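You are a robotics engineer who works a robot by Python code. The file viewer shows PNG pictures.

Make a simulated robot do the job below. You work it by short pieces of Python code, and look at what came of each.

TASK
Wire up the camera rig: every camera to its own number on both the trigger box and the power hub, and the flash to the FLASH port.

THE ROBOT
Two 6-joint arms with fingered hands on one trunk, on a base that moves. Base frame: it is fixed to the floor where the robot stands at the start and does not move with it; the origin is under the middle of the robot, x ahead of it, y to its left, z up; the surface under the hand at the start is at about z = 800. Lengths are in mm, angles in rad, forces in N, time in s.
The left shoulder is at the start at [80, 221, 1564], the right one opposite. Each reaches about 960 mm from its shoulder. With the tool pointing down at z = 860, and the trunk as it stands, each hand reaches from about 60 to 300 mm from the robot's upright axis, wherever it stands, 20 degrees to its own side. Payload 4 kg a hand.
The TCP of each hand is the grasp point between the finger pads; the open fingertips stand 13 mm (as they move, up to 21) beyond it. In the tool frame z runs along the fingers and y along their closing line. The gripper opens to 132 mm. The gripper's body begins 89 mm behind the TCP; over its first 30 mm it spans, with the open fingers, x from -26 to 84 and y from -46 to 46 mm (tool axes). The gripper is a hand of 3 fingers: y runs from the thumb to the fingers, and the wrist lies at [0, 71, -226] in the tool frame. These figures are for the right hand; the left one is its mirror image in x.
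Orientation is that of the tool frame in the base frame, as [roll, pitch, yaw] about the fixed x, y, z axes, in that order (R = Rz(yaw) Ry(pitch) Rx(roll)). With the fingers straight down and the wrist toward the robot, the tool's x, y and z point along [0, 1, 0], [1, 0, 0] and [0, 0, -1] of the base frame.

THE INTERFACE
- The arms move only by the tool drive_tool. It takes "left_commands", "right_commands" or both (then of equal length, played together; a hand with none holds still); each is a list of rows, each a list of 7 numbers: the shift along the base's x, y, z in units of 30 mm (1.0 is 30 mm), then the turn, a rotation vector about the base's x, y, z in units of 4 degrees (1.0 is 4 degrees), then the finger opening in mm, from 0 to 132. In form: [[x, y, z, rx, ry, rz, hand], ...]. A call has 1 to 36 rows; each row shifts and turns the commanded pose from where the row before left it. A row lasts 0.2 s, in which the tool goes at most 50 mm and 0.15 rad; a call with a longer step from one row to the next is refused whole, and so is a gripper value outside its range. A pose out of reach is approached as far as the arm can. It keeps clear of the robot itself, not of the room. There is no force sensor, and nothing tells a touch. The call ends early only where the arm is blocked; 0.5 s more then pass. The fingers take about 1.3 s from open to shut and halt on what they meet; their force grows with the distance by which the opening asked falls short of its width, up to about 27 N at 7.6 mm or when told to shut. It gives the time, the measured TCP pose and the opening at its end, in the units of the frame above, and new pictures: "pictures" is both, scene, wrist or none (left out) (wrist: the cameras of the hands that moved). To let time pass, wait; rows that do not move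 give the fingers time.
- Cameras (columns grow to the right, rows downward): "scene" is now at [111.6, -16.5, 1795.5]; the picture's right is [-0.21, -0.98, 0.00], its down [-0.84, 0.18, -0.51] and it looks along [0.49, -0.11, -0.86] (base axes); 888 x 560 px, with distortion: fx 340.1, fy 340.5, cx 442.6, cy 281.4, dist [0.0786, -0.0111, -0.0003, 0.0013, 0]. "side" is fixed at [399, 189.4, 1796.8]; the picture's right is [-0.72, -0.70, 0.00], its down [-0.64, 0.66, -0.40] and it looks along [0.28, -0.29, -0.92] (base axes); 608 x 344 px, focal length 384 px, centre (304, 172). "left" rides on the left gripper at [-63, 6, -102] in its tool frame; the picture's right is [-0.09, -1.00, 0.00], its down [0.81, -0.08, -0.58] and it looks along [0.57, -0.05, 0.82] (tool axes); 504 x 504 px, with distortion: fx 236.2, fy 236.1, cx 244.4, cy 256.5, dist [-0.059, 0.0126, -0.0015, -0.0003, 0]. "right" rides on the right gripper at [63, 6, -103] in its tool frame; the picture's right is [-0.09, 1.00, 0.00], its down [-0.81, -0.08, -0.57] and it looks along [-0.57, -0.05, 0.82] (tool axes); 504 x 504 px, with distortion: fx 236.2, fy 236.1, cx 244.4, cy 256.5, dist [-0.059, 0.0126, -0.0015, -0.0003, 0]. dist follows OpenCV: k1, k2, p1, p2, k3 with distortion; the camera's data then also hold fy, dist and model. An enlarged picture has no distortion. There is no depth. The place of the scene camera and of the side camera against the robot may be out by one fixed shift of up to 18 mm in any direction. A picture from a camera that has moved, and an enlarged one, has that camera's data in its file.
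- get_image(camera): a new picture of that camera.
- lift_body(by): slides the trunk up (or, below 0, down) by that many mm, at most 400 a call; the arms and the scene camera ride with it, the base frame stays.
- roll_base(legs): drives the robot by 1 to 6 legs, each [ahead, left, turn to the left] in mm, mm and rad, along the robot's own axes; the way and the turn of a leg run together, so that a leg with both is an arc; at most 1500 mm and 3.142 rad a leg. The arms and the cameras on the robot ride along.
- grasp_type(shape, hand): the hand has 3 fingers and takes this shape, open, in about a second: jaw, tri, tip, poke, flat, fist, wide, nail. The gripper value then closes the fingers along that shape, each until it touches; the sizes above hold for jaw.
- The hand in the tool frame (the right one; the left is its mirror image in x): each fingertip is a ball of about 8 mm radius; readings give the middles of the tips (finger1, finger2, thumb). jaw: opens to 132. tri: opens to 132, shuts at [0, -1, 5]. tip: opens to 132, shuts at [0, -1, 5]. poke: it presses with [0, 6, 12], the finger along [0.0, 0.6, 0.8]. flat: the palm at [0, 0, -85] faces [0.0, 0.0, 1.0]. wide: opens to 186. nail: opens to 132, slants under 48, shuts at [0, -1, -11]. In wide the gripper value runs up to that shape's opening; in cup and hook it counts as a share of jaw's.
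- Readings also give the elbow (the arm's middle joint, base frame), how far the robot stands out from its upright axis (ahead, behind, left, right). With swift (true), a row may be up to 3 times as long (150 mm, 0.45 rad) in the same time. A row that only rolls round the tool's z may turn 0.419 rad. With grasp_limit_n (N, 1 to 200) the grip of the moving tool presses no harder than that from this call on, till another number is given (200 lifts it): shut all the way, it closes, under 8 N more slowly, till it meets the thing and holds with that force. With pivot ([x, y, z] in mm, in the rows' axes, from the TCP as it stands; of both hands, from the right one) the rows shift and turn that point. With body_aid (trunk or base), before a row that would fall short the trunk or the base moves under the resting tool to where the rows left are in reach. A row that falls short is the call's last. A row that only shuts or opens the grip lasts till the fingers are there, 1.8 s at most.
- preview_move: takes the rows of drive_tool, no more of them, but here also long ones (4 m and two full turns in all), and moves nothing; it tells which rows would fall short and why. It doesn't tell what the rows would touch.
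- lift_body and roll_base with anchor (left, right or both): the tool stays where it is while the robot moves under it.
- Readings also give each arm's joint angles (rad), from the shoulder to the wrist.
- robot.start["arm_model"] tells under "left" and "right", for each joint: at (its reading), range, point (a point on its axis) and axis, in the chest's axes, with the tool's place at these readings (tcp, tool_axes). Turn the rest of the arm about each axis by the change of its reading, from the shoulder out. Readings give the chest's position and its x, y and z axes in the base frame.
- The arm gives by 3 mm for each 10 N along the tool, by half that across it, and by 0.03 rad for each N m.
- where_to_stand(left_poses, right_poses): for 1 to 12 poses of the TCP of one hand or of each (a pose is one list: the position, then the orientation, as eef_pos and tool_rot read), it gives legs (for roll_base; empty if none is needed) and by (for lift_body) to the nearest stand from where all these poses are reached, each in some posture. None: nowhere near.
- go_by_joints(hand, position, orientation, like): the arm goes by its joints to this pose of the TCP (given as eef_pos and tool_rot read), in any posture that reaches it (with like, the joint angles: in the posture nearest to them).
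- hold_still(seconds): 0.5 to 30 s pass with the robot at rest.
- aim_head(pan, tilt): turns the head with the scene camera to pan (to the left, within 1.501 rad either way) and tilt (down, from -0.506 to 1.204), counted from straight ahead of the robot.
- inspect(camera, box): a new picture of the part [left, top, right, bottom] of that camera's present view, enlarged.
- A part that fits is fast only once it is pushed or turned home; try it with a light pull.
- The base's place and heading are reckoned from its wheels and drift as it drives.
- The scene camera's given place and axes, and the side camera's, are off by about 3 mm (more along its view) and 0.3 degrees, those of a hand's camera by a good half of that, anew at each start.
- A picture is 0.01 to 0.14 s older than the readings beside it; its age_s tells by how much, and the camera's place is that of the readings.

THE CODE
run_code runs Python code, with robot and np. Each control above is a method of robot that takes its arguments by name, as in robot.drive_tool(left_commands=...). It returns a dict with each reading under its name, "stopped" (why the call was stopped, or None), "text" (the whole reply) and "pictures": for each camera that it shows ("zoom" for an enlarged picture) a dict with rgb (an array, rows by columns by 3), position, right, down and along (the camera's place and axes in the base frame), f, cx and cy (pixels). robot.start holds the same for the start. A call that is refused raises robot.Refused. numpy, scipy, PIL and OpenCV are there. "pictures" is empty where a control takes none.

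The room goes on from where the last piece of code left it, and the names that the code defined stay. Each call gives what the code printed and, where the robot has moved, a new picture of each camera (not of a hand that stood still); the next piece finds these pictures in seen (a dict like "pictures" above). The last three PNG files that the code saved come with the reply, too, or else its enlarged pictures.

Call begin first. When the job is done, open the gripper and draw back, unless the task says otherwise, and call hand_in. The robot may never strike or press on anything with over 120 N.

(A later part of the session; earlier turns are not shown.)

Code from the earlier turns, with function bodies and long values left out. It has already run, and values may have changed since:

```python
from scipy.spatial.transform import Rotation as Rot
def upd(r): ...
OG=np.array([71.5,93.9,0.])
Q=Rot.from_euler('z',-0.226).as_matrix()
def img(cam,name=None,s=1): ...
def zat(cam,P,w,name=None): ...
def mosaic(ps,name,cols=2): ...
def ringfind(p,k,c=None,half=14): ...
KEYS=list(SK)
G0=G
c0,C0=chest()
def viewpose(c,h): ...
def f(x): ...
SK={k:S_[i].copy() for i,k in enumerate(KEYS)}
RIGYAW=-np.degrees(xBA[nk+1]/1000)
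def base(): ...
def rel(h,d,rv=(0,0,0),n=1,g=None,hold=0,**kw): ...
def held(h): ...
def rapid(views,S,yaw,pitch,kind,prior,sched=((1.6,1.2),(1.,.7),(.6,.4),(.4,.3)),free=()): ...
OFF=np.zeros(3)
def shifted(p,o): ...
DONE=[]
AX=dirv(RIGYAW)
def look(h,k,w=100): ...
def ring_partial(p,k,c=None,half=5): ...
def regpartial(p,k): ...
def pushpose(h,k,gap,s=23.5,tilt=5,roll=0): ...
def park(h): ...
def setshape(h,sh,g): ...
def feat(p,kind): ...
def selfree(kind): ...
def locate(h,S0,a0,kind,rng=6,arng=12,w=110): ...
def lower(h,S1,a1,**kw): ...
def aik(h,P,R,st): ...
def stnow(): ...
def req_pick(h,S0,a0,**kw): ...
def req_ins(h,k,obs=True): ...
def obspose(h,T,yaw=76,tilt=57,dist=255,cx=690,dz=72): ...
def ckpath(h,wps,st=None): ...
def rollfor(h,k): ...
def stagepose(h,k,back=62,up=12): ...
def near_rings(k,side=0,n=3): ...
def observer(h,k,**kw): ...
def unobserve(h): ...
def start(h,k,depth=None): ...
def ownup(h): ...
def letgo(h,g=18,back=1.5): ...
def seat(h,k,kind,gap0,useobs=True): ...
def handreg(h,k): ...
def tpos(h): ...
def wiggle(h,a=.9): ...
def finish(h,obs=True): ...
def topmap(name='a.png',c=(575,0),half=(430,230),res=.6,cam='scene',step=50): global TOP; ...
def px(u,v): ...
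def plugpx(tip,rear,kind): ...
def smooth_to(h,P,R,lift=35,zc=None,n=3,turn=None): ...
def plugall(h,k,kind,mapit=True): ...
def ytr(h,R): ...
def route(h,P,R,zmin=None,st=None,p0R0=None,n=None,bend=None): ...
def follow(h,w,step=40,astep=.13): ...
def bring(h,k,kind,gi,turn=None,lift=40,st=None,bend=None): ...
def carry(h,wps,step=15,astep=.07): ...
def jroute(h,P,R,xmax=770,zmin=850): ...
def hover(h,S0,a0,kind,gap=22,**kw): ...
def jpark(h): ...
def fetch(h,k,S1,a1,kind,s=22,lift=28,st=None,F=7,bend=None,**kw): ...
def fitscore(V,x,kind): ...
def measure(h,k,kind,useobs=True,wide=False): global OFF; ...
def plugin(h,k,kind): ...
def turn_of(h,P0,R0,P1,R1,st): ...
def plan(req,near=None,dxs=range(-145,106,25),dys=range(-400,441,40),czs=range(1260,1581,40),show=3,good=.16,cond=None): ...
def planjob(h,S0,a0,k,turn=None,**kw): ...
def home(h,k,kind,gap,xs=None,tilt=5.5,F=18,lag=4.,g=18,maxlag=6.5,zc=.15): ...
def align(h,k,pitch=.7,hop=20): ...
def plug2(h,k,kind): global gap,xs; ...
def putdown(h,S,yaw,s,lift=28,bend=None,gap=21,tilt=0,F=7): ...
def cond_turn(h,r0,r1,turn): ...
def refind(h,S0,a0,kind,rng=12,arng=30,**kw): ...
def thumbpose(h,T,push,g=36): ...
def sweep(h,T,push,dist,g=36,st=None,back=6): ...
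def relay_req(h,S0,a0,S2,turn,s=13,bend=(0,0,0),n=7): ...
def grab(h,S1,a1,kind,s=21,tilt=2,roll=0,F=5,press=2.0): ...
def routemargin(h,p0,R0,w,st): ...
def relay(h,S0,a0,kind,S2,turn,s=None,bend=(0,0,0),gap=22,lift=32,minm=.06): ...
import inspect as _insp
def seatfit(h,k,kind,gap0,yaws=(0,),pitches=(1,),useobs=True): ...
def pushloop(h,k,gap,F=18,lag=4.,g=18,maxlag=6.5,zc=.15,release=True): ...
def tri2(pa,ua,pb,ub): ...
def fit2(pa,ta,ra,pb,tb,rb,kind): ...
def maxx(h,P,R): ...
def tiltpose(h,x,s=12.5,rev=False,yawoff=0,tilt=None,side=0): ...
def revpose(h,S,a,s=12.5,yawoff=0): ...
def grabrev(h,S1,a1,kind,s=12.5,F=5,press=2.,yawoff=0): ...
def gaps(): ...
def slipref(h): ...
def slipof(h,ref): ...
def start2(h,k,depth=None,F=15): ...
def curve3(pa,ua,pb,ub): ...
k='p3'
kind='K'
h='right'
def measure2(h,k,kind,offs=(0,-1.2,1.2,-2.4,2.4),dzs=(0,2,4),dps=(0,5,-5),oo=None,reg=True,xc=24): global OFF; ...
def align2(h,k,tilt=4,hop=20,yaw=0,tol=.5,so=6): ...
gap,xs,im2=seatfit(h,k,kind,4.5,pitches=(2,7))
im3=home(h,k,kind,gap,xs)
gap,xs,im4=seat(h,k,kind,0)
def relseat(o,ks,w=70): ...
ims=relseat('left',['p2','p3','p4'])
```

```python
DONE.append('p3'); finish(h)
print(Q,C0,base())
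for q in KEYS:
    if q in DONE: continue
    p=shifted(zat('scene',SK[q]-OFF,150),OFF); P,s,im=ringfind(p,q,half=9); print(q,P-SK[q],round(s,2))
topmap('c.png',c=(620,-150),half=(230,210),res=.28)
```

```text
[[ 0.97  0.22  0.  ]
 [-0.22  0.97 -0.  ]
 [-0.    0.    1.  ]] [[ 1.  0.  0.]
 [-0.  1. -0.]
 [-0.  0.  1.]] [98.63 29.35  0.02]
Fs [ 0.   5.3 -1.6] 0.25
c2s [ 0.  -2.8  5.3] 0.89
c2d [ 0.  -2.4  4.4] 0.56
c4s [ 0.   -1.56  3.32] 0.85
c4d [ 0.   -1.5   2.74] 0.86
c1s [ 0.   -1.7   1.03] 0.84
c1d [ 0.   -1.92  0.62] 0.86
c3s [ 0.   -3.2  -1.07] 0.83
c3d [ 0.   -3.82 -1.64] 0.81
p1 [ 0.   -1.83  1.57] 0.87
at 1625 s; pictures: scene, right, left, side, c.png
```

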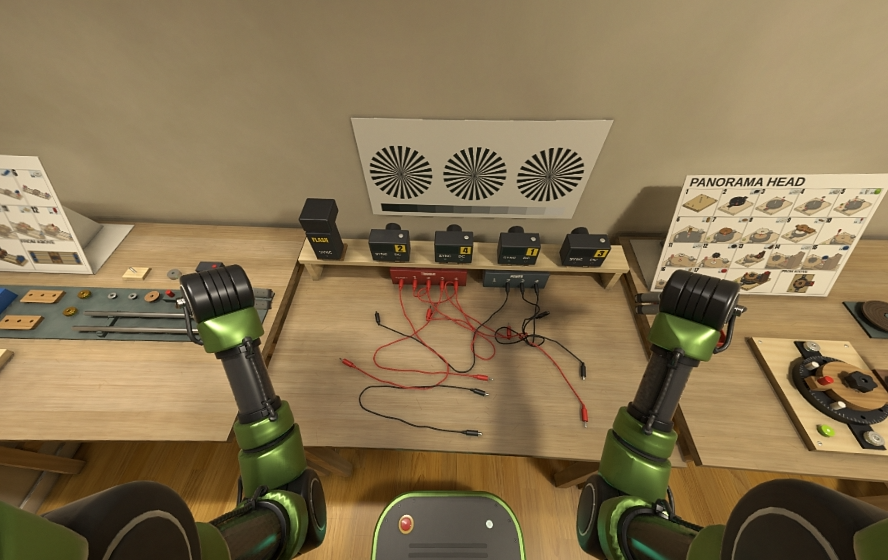

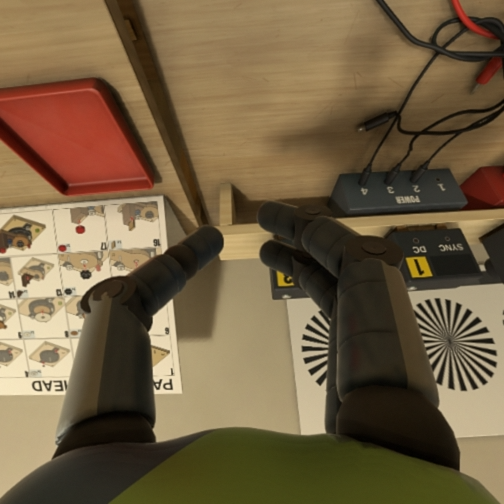

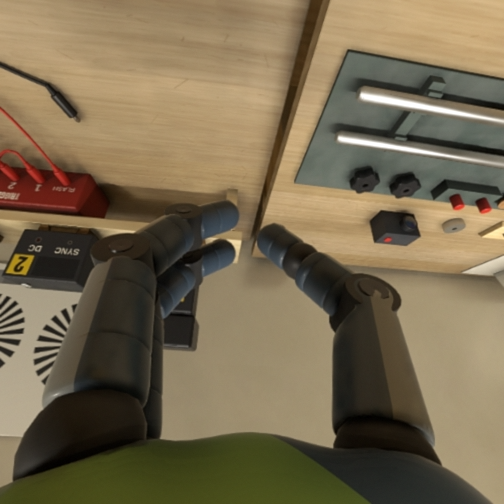

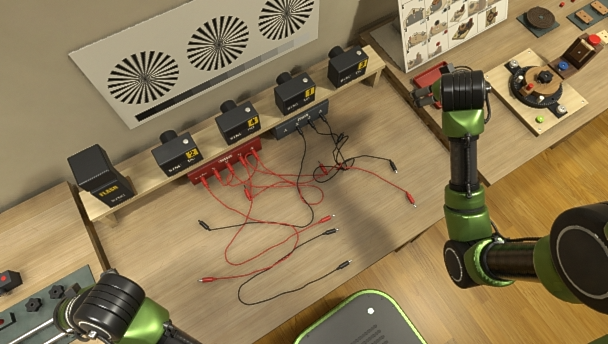

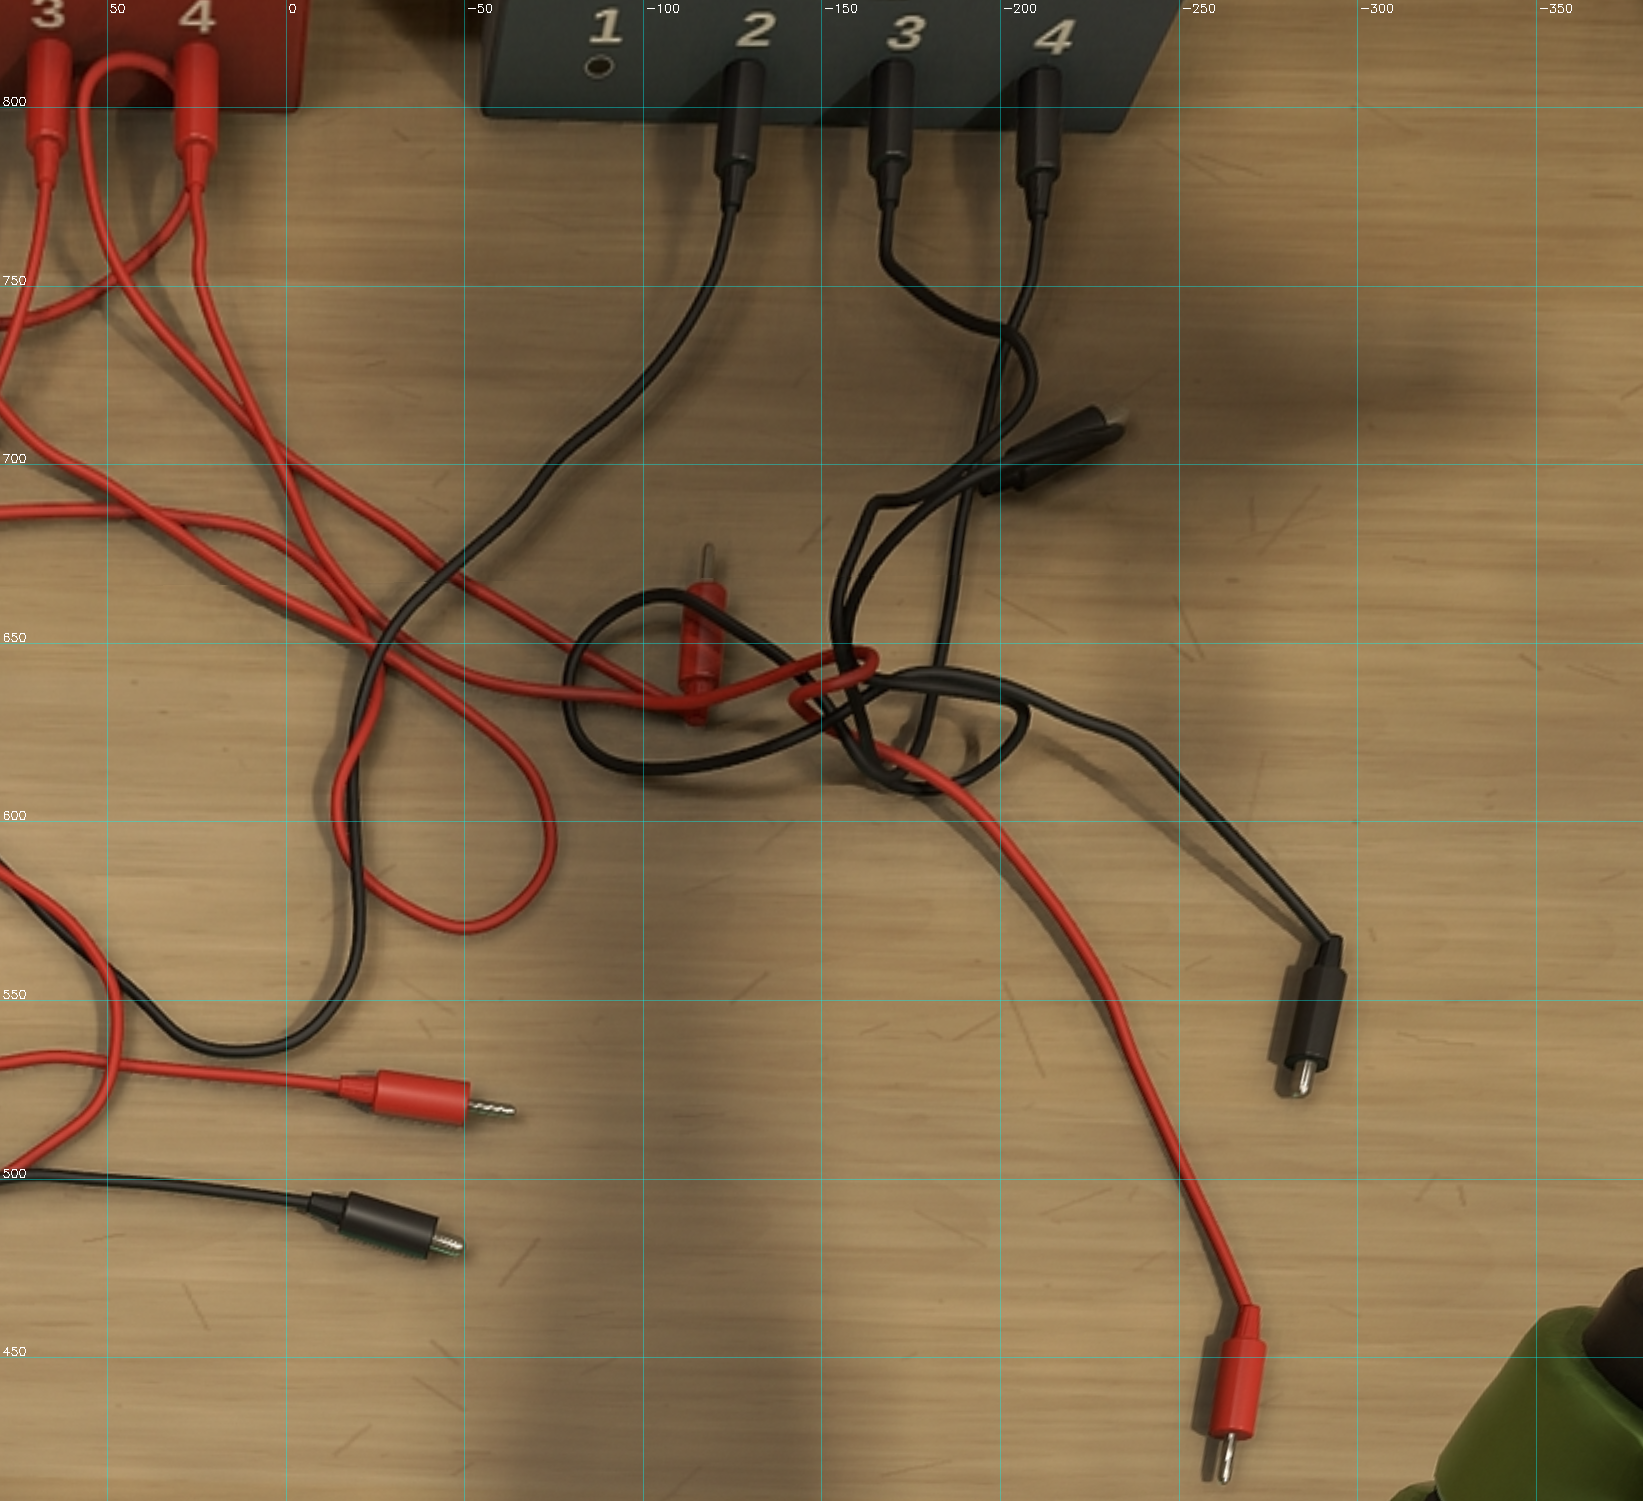

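```python
def reframe(da,kref='p3'):
    global Q,OG,OFF
    W=OG+Q@(SK[kref]-OFF); Q=Q@Rot.from_euler('z',da,degrees=True).as_matrix(); OG=W-Q@SK[kref]; OFF=np.zeros(3)
def ringcheck(half=9):
    out={}
    for q in KEYS:
        if q in DONE: continue
        p=shifted(zat('scene',SK[q]-OFF,150),OFF); P,s,im=ringfind(p,q,half=half)
        if s>.6: out[q]=(P-SK[q])[1:]
    ys=np.array([SK[q][1] for q in out]); v=np.array(list(out.values())); c=np.polyfit(ys,v[:,1],1) if len(out)>2 else None
    print({q:np.round(a,1).tolist() for q,a in out.items()},'slope',c); return out
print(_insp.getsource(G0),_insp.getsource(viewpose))
reframe(-.7); print(base())
upd(robot.roll_base(legs=[[0,0,float(-base()[2])]])); print(base())
ringcheck()
topmap('c.png',c=(590,120),half=(250,230),res=.3)
```

```text
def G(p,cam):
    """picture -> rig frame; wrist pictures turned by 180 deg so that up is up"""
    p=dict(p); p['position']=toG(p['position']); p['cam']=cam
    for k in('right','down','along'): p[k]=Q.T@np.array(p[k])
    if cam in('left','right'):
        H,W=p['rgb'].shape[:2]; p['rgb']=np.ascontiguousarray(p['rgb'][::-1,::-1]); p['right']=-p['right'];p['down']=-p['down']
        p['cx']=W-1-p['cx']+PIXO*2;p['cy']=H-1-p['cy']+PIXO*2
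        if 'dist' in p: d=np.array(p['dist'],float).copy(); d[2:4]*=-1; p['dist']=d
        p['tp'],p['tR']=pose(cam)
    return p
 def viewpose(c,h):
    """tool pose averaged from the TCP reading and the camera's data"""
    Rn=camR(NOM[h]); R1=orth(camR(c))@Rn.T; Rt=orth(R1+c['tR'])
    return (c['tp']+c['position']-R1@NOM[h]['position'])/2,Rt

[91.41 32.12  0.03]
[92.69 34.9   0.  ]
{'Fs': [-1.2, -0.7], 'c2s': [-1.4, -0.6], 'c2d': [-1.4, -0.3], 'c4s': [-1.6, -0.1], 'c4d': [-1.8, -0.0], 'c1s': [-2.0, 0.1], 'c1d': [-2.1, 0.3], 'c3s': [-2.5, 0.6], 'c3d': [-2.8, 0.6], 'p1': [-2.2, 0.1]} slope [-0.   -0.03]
at 1626 s; pictures: scene, right, left, side, c.png
```

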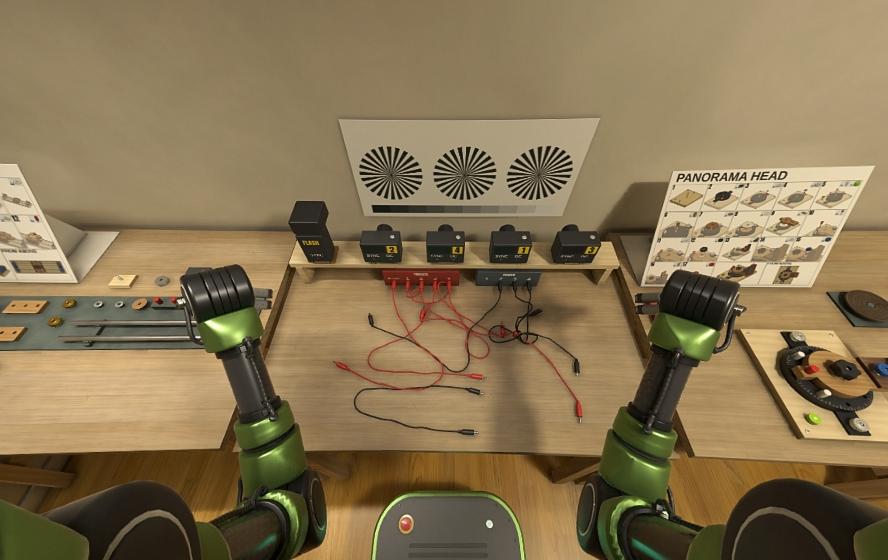

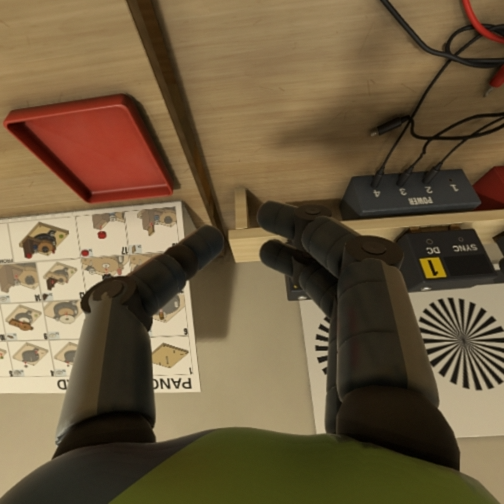

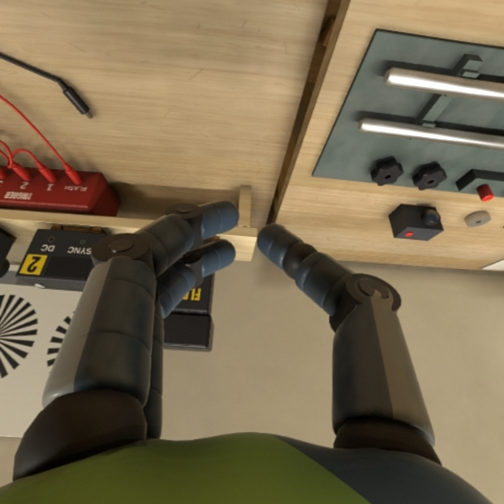

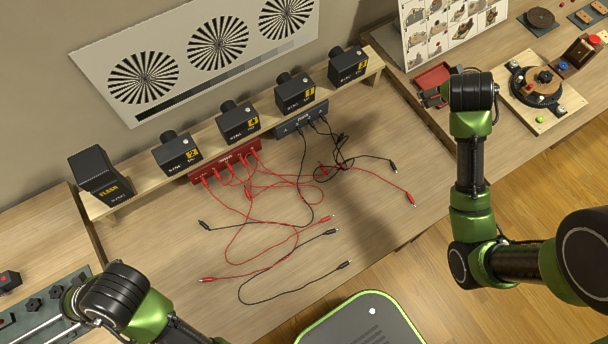

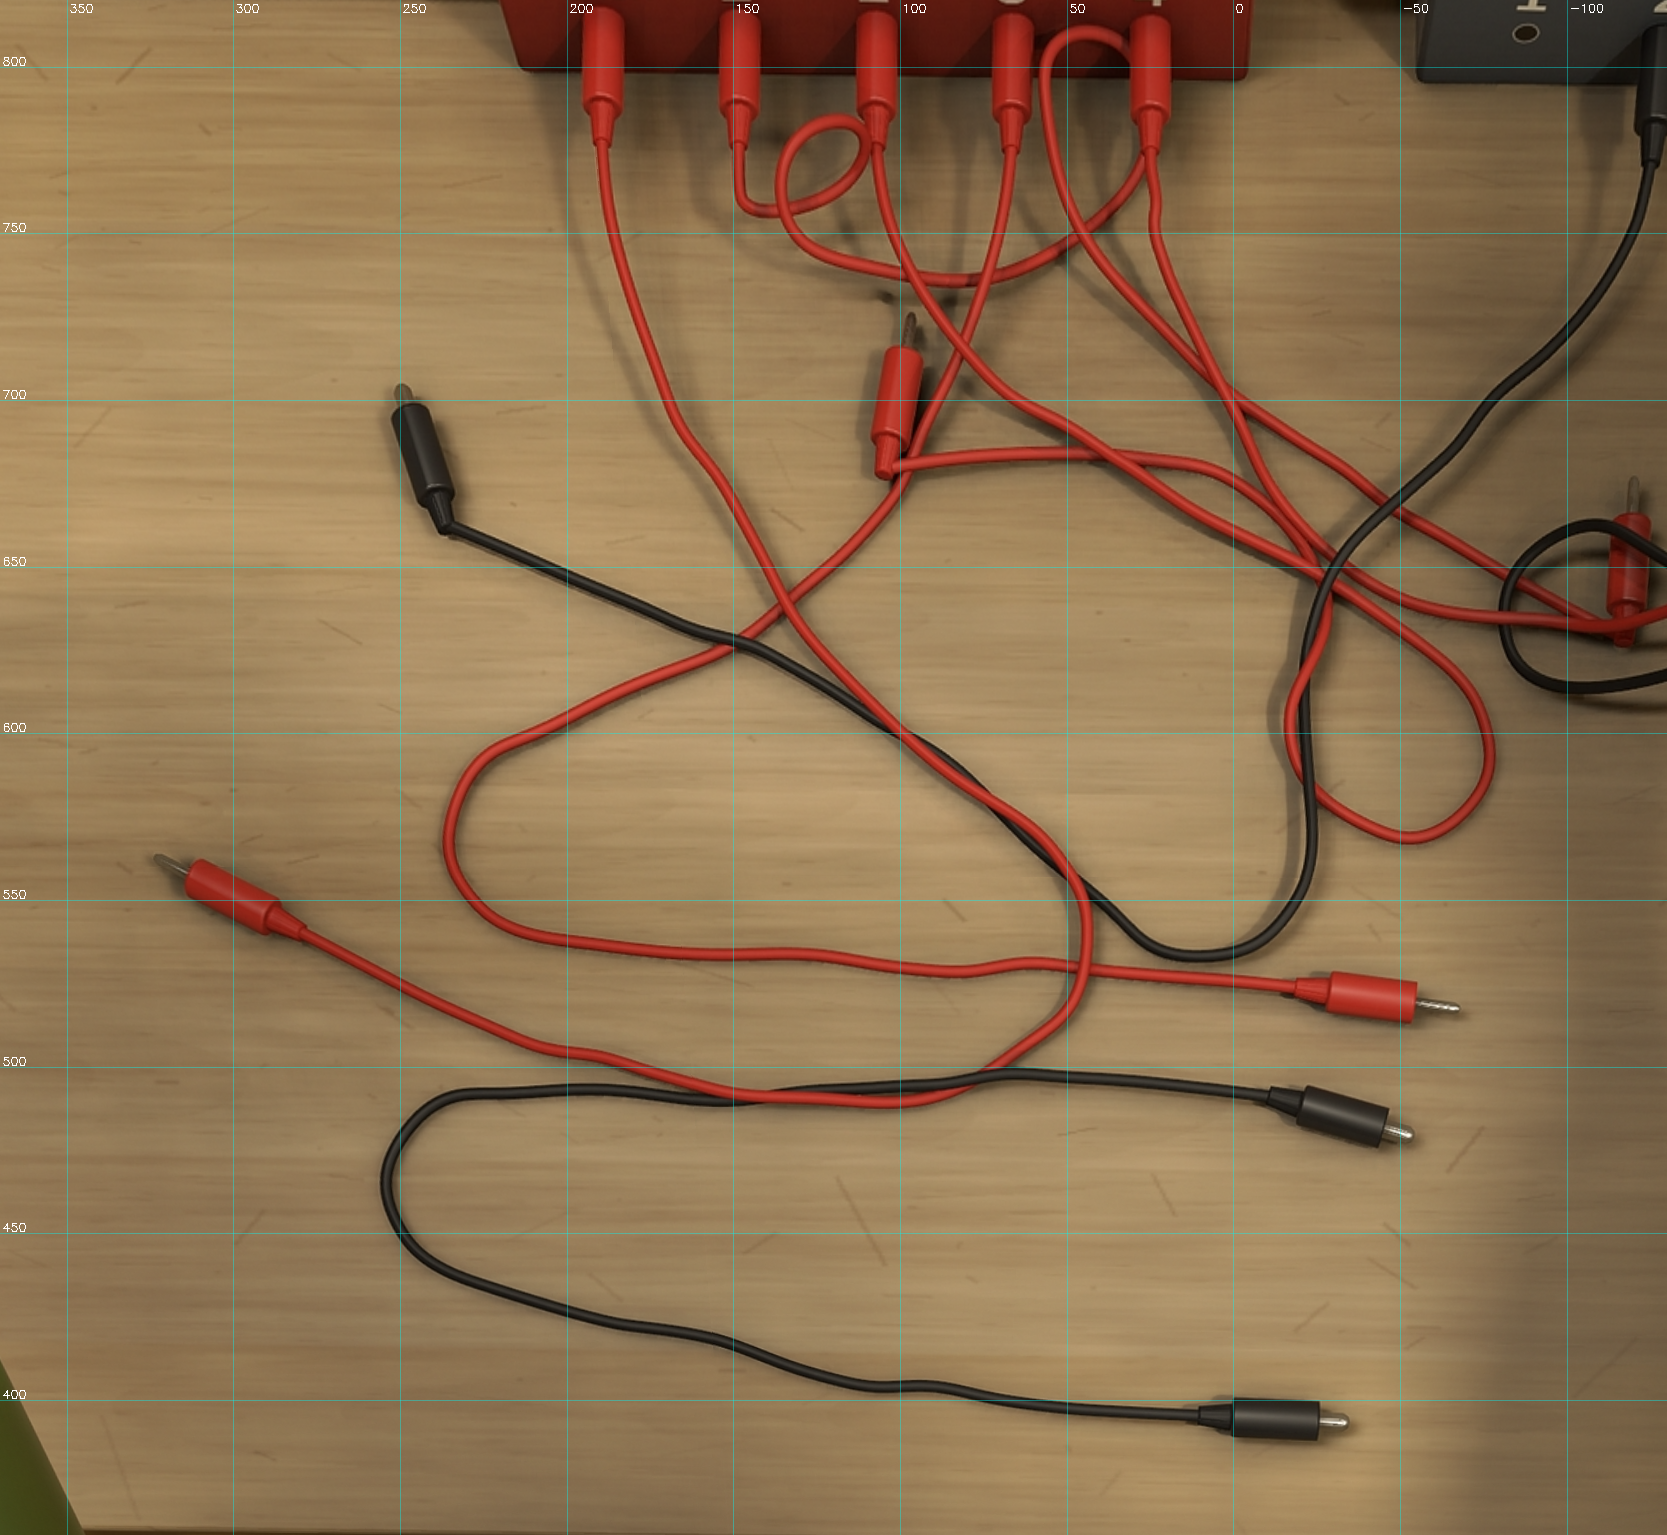

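```python
OFF=OFF+[0,2.,0]
S0,a0=plugpx((153,857),(305,935),'R'); S0=S0+[0,2]; print(S0,a0)
ok=relay('left',S0,a0,'R',(447,-122),-78-a0,lift=45); print(ok)
```

```text
[556.38 311.4 ] 62.83501494266799
plan [(0.12, [80, -80, 1540])]
turn -141
route 0.15 [[43.0, -0.0, 0.0], [23.0, -0.0, 0.0], [2.0, -0.0, 0.0], [-18.0, -0.0, 0.0], [-38.0, -0.0, 0.0], [-58.0, 0.0, -5.0], [-78.0, -0.0, 0.0]]
base [ 77.99 -79.19   0.  ] chest [  82.76  -77.62 1540.2 ]
path 0.12 [ 0.27  0.4   0.    0.71 -0.45 -1.66 -0.66]
found [557.   312.99 806.1 ] 62.9 0.9636363636363636
grab [556.99 312.71 806.1 ] 62.8 0.98 [ -2.2   -0.9  -12.02]
grab [556.33 312.79 806.1 ] 63.0 0.98 [ 0.73 -0.08 -4.96]
down [550.64 302.21 798.8 ]
gap 9.6
carried to [551.48 301.28 845.9 ] 8.3
turn -140
carried to [ 445.15 -111.36  799.1 ] 8.0
True
at 1663 s; pictures: scene, right, left, side, a.png
```

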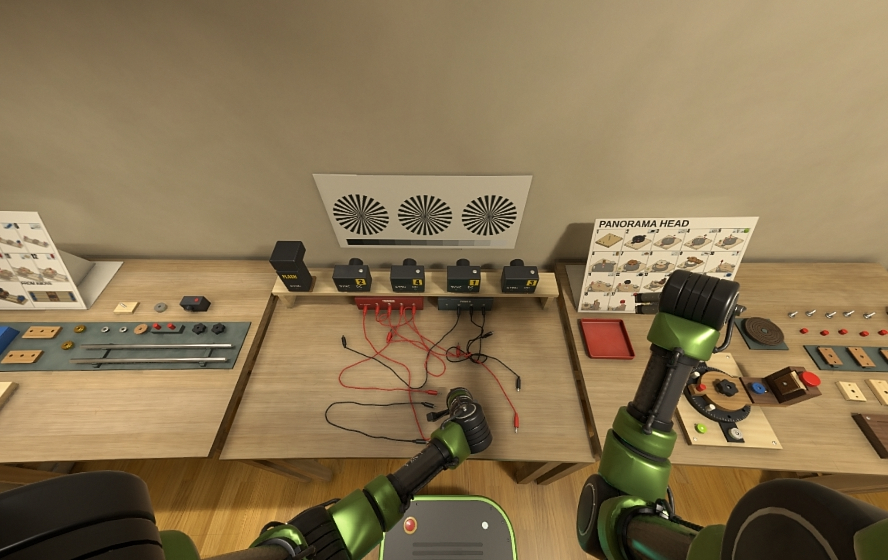

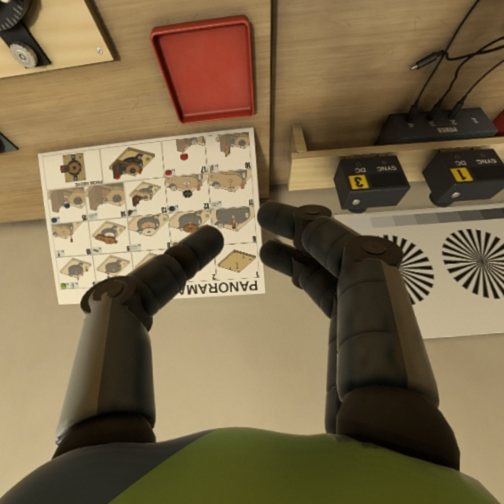

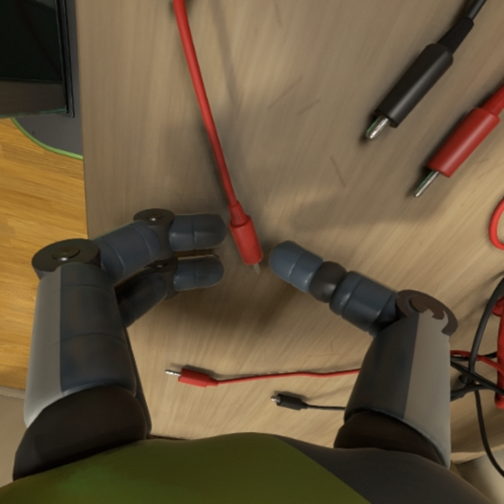

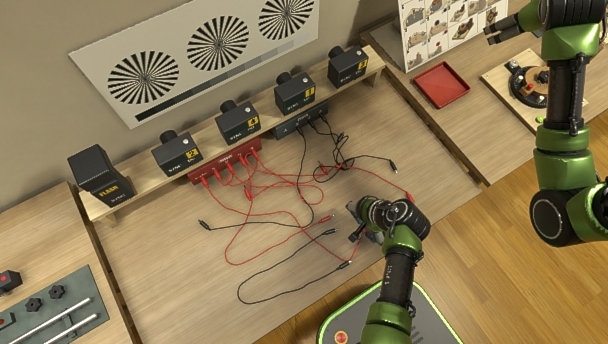

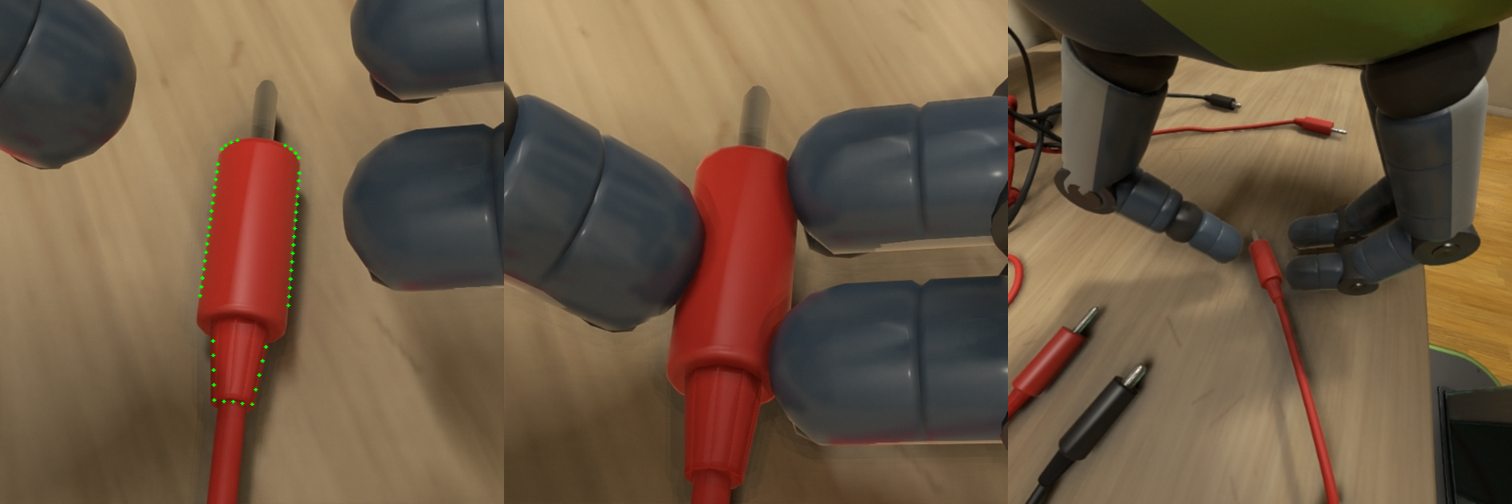

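```python
rel('left',[0,0,60],n=3); jpark('left'); topmap('c.png',c=(570,20),half=(290,230),res=.35)
```

```text
at 1669 s; pictures: scene, left, side, c.png
```

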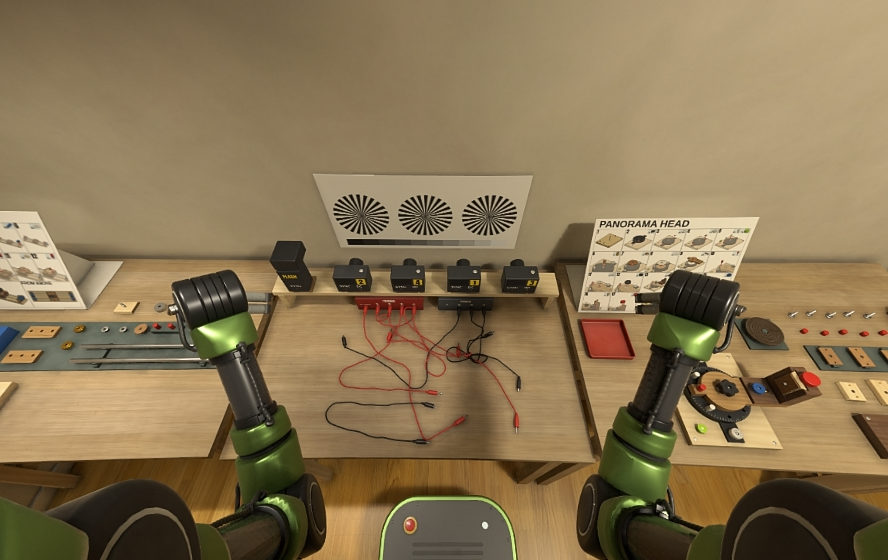

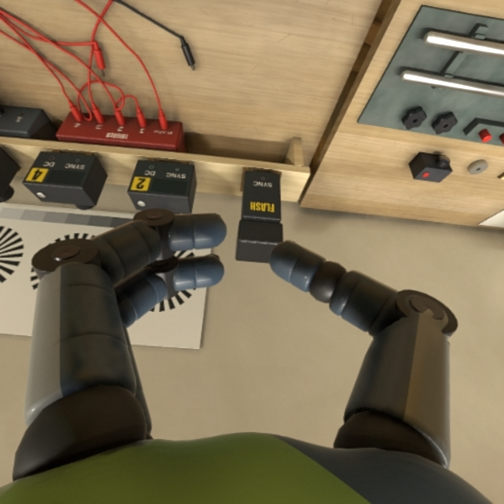

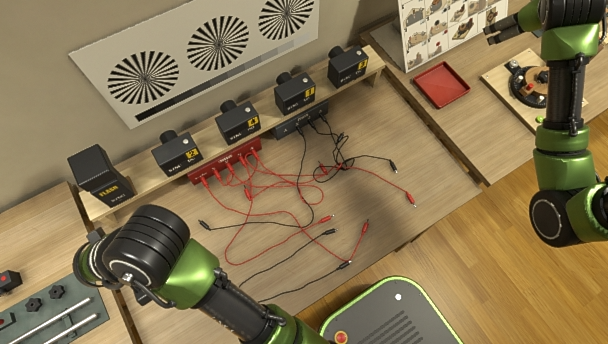

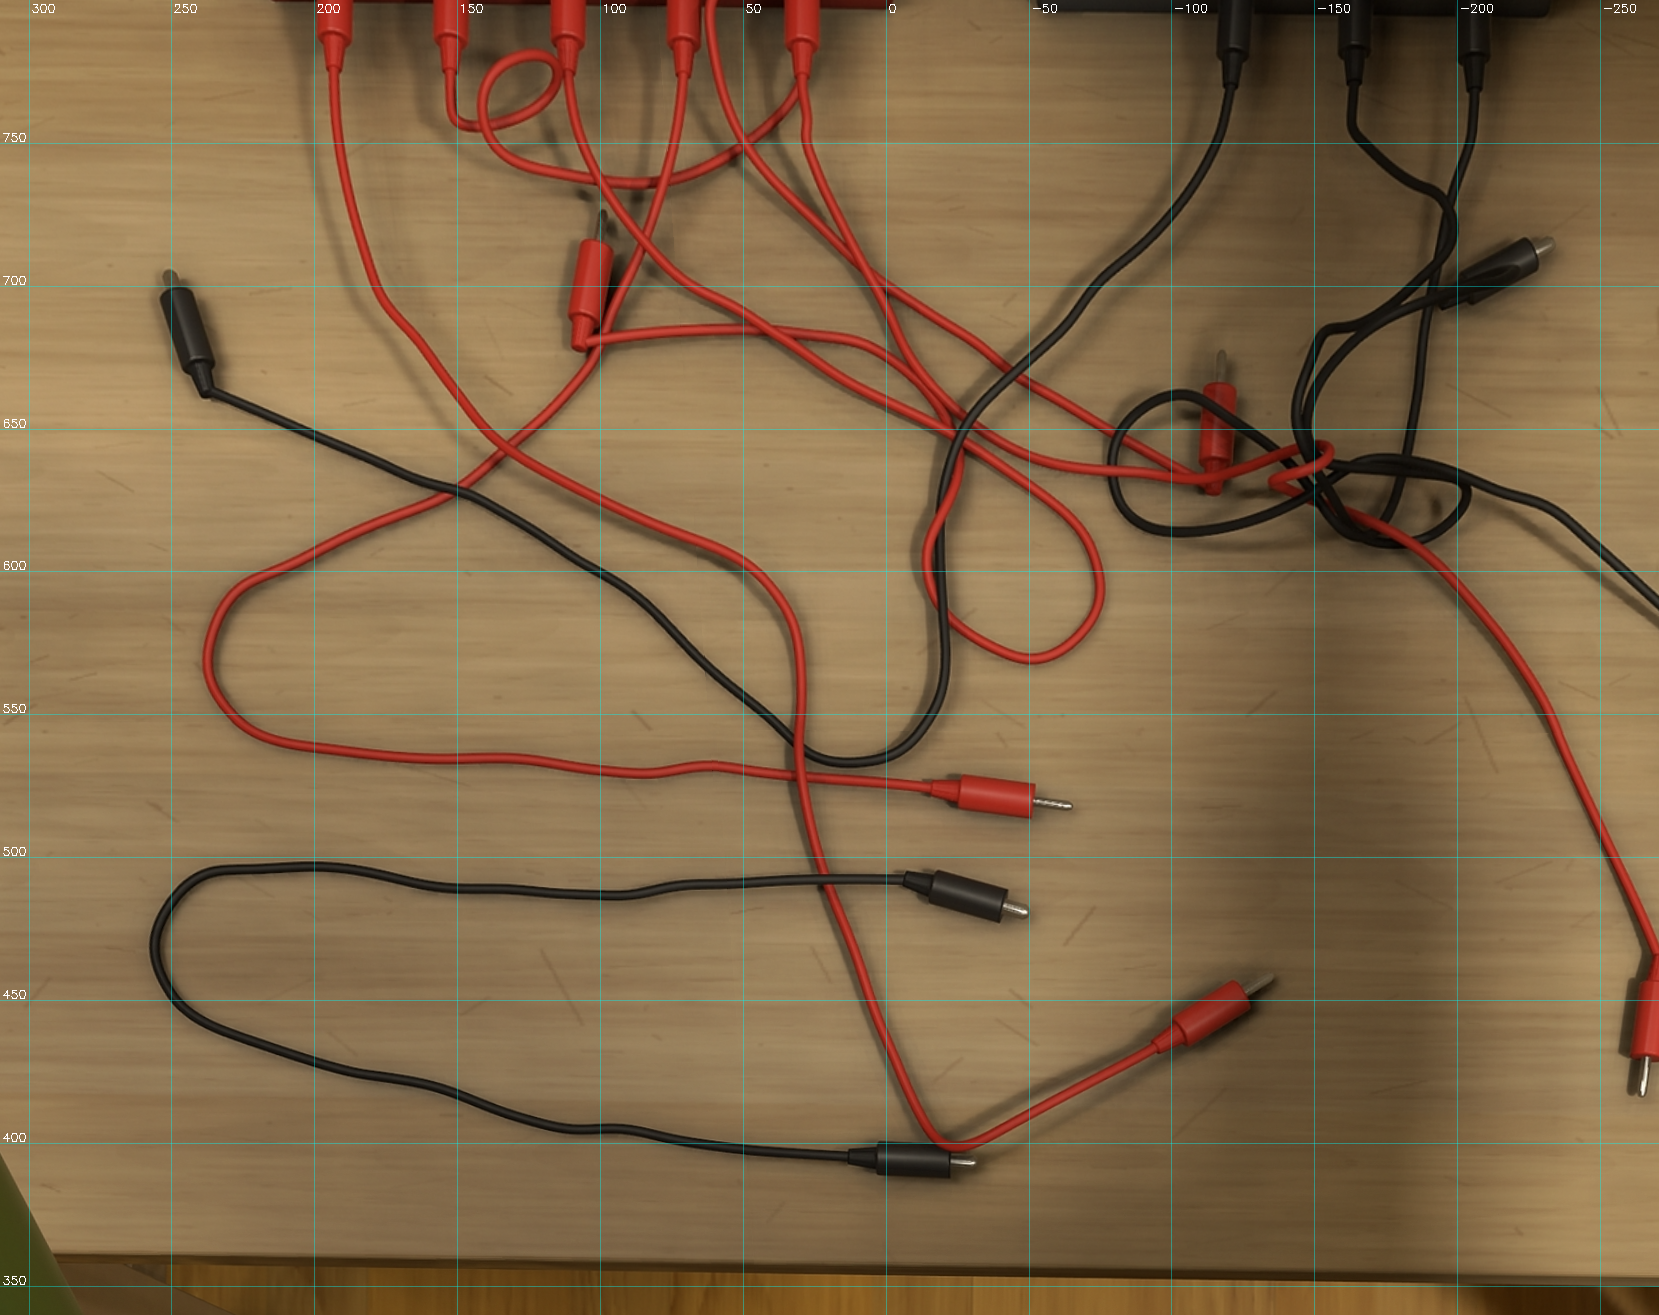

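```python
S0,a0=plugpx((1028,912),(903,878),'K'); print(S0,a0)
ok=relay('left',S0,a0,'K',(572,-118),-8-a0,lift=40); print(ok)
```

```text
[483.32 -42.52] -105.21632671202302
plan [(0.13, [30, -40, 1420])]
turn 97
route 0.13 [[-86.0, -0.0, 0.0], [-66.0, -0.0, 0.0], [-47.0, -0.0, 0.0], [-27.0, -0.0, 0.0], [-8.0, -0.0, 0.0]]
base [ 31.94 -42.94  -0.  ] chest [  35.75  -42.53 1420.4 ]
path 0.17 [-0.55 -0.06  0.    1.69 -0.22 -0.96 -2.79]
found [482.53 -42.02 806.1 ] -106.1 0.7454545454545455
Traceback (most recent call last):
  File "code204", line 2, in <module>
    ok=relay('left',S0,a0,'K',(572,-118),-8-a0,lift=40); print(ok)
  File "code89", line 17, in relay
    stand(*st); S1,a1,im=hover(h,S0,a0,kind,gap=gap,s=s,tilt=0); lower(h,S1,a1,s=s,tilt=0); gi=grab(h,S1,a1,kind,s=s,tilt=0); mosaic([im]+gi[1:],'a.png',3)
                         ~~~~~^^^^^^^^^^^^^^^^^^^^^^^^^^^^^^^^^
  File "code71", line 16, in hover
    if sc<.75 or np.linalg.norm(S1[:2]-S0[:2])>9: mosaic([im,img(h)],'a.png'); raise Exception('doubtful find')
                                                                               ^^^^^^^^^^^^^^^^^^^^^^^^^^^^^^^^
Exception: doubtful find
at 1679 s; pictures: scene, right, left, side, a.png
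```

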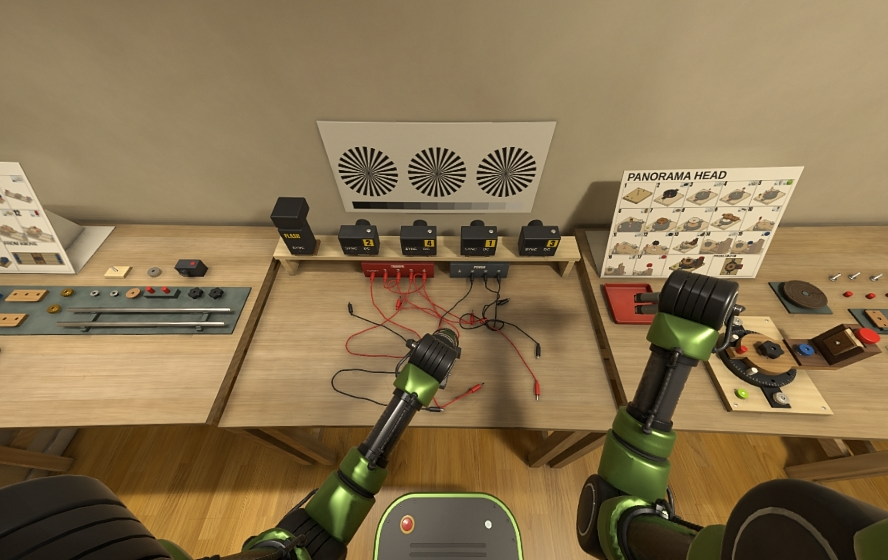

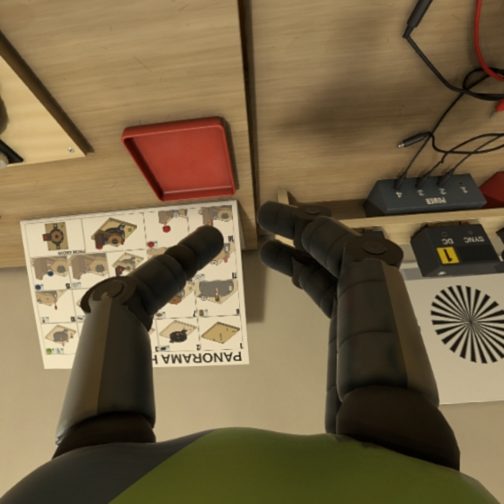

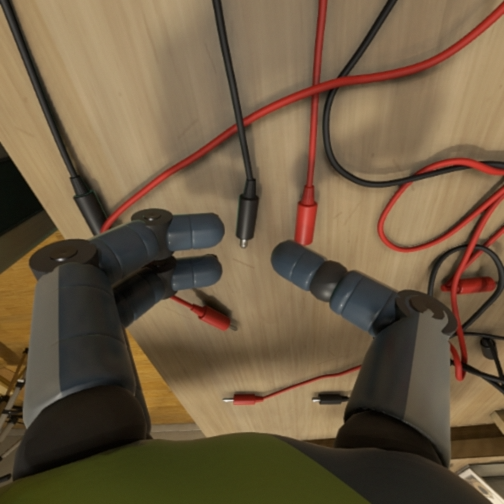

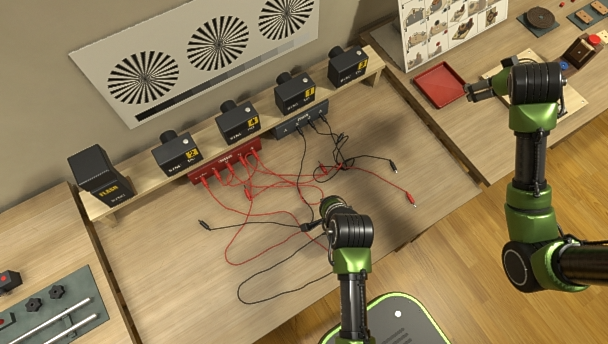

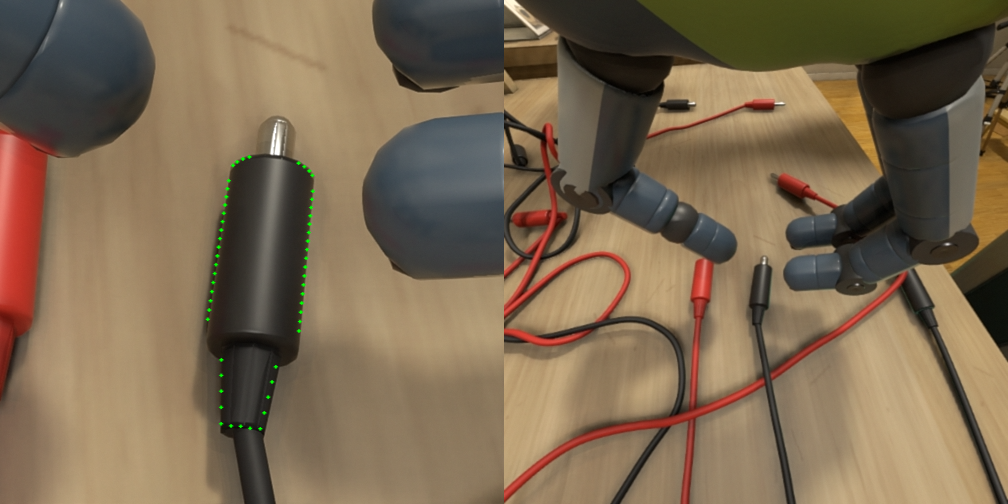

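```python
h='left'; S1=np.array([482.53,-42.02,806.1]); a1=-106.1
lower(h,S1,a1,s=12.5,tilt=0); gi=grab(h,S1,a1,'K',s=12.5,tilt=0)
if held(h):
    ok=putdown(h,(572,-118),-8,12.5,lift=40); print(ok)
mosaic([gi[1],gi[2],img(h)],'a.png',3)
```

```text
grab [483.11 -41.28 806.1 ] -106.2 0.8 [ -0.5    1.16 -13.39]
grab [482.3 -41.3 806.1] -106.2 0.82 [-0.01 -0.63 -5.03]
down [486.16 -29.37 797.6 ]
gap 8.2
carried to [484.66 -29.53 838.3 ] 8.2
turn 98
carried to [ 560.91 -118.96  799.5 ] 7.3
True
at 1699 s; pictures: scene, left, side, a.png
```

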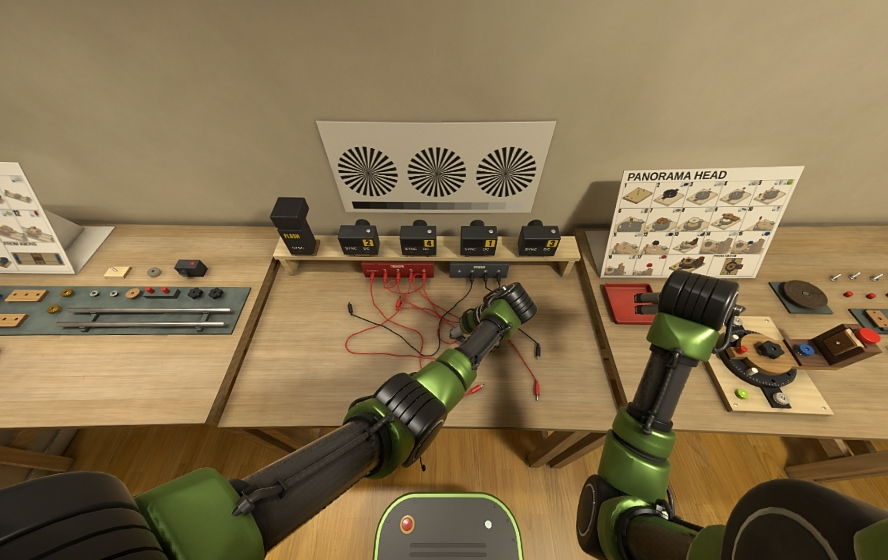

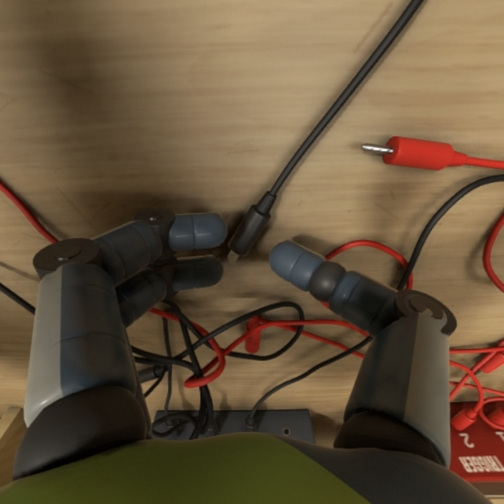

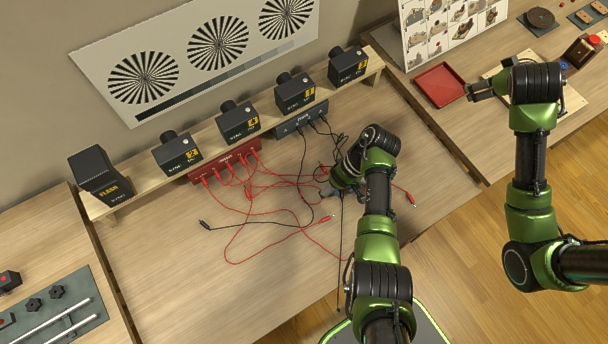

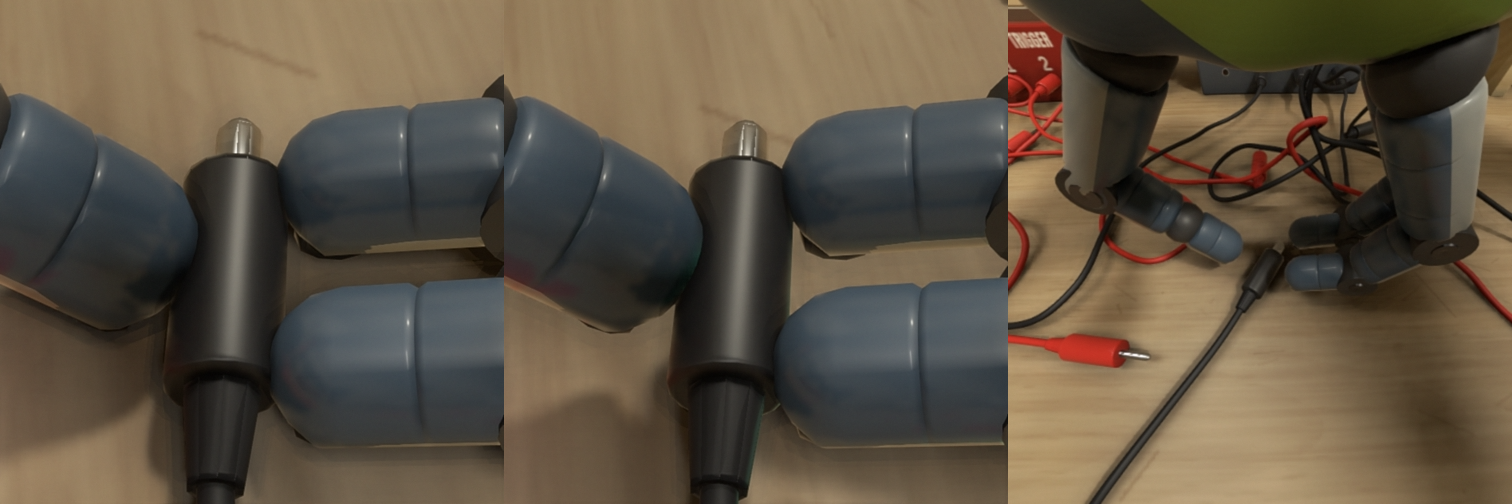

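```python
rel('left',[0,0,70],n=3); jpark('left'); topmap('c.png',c=(520,-20),half=(260,250),res=.4); zat('side',[330,30,780],160,'a.png')
```

```text
at 1708 s; pictures: scene, left, side, c.png, a.png
```

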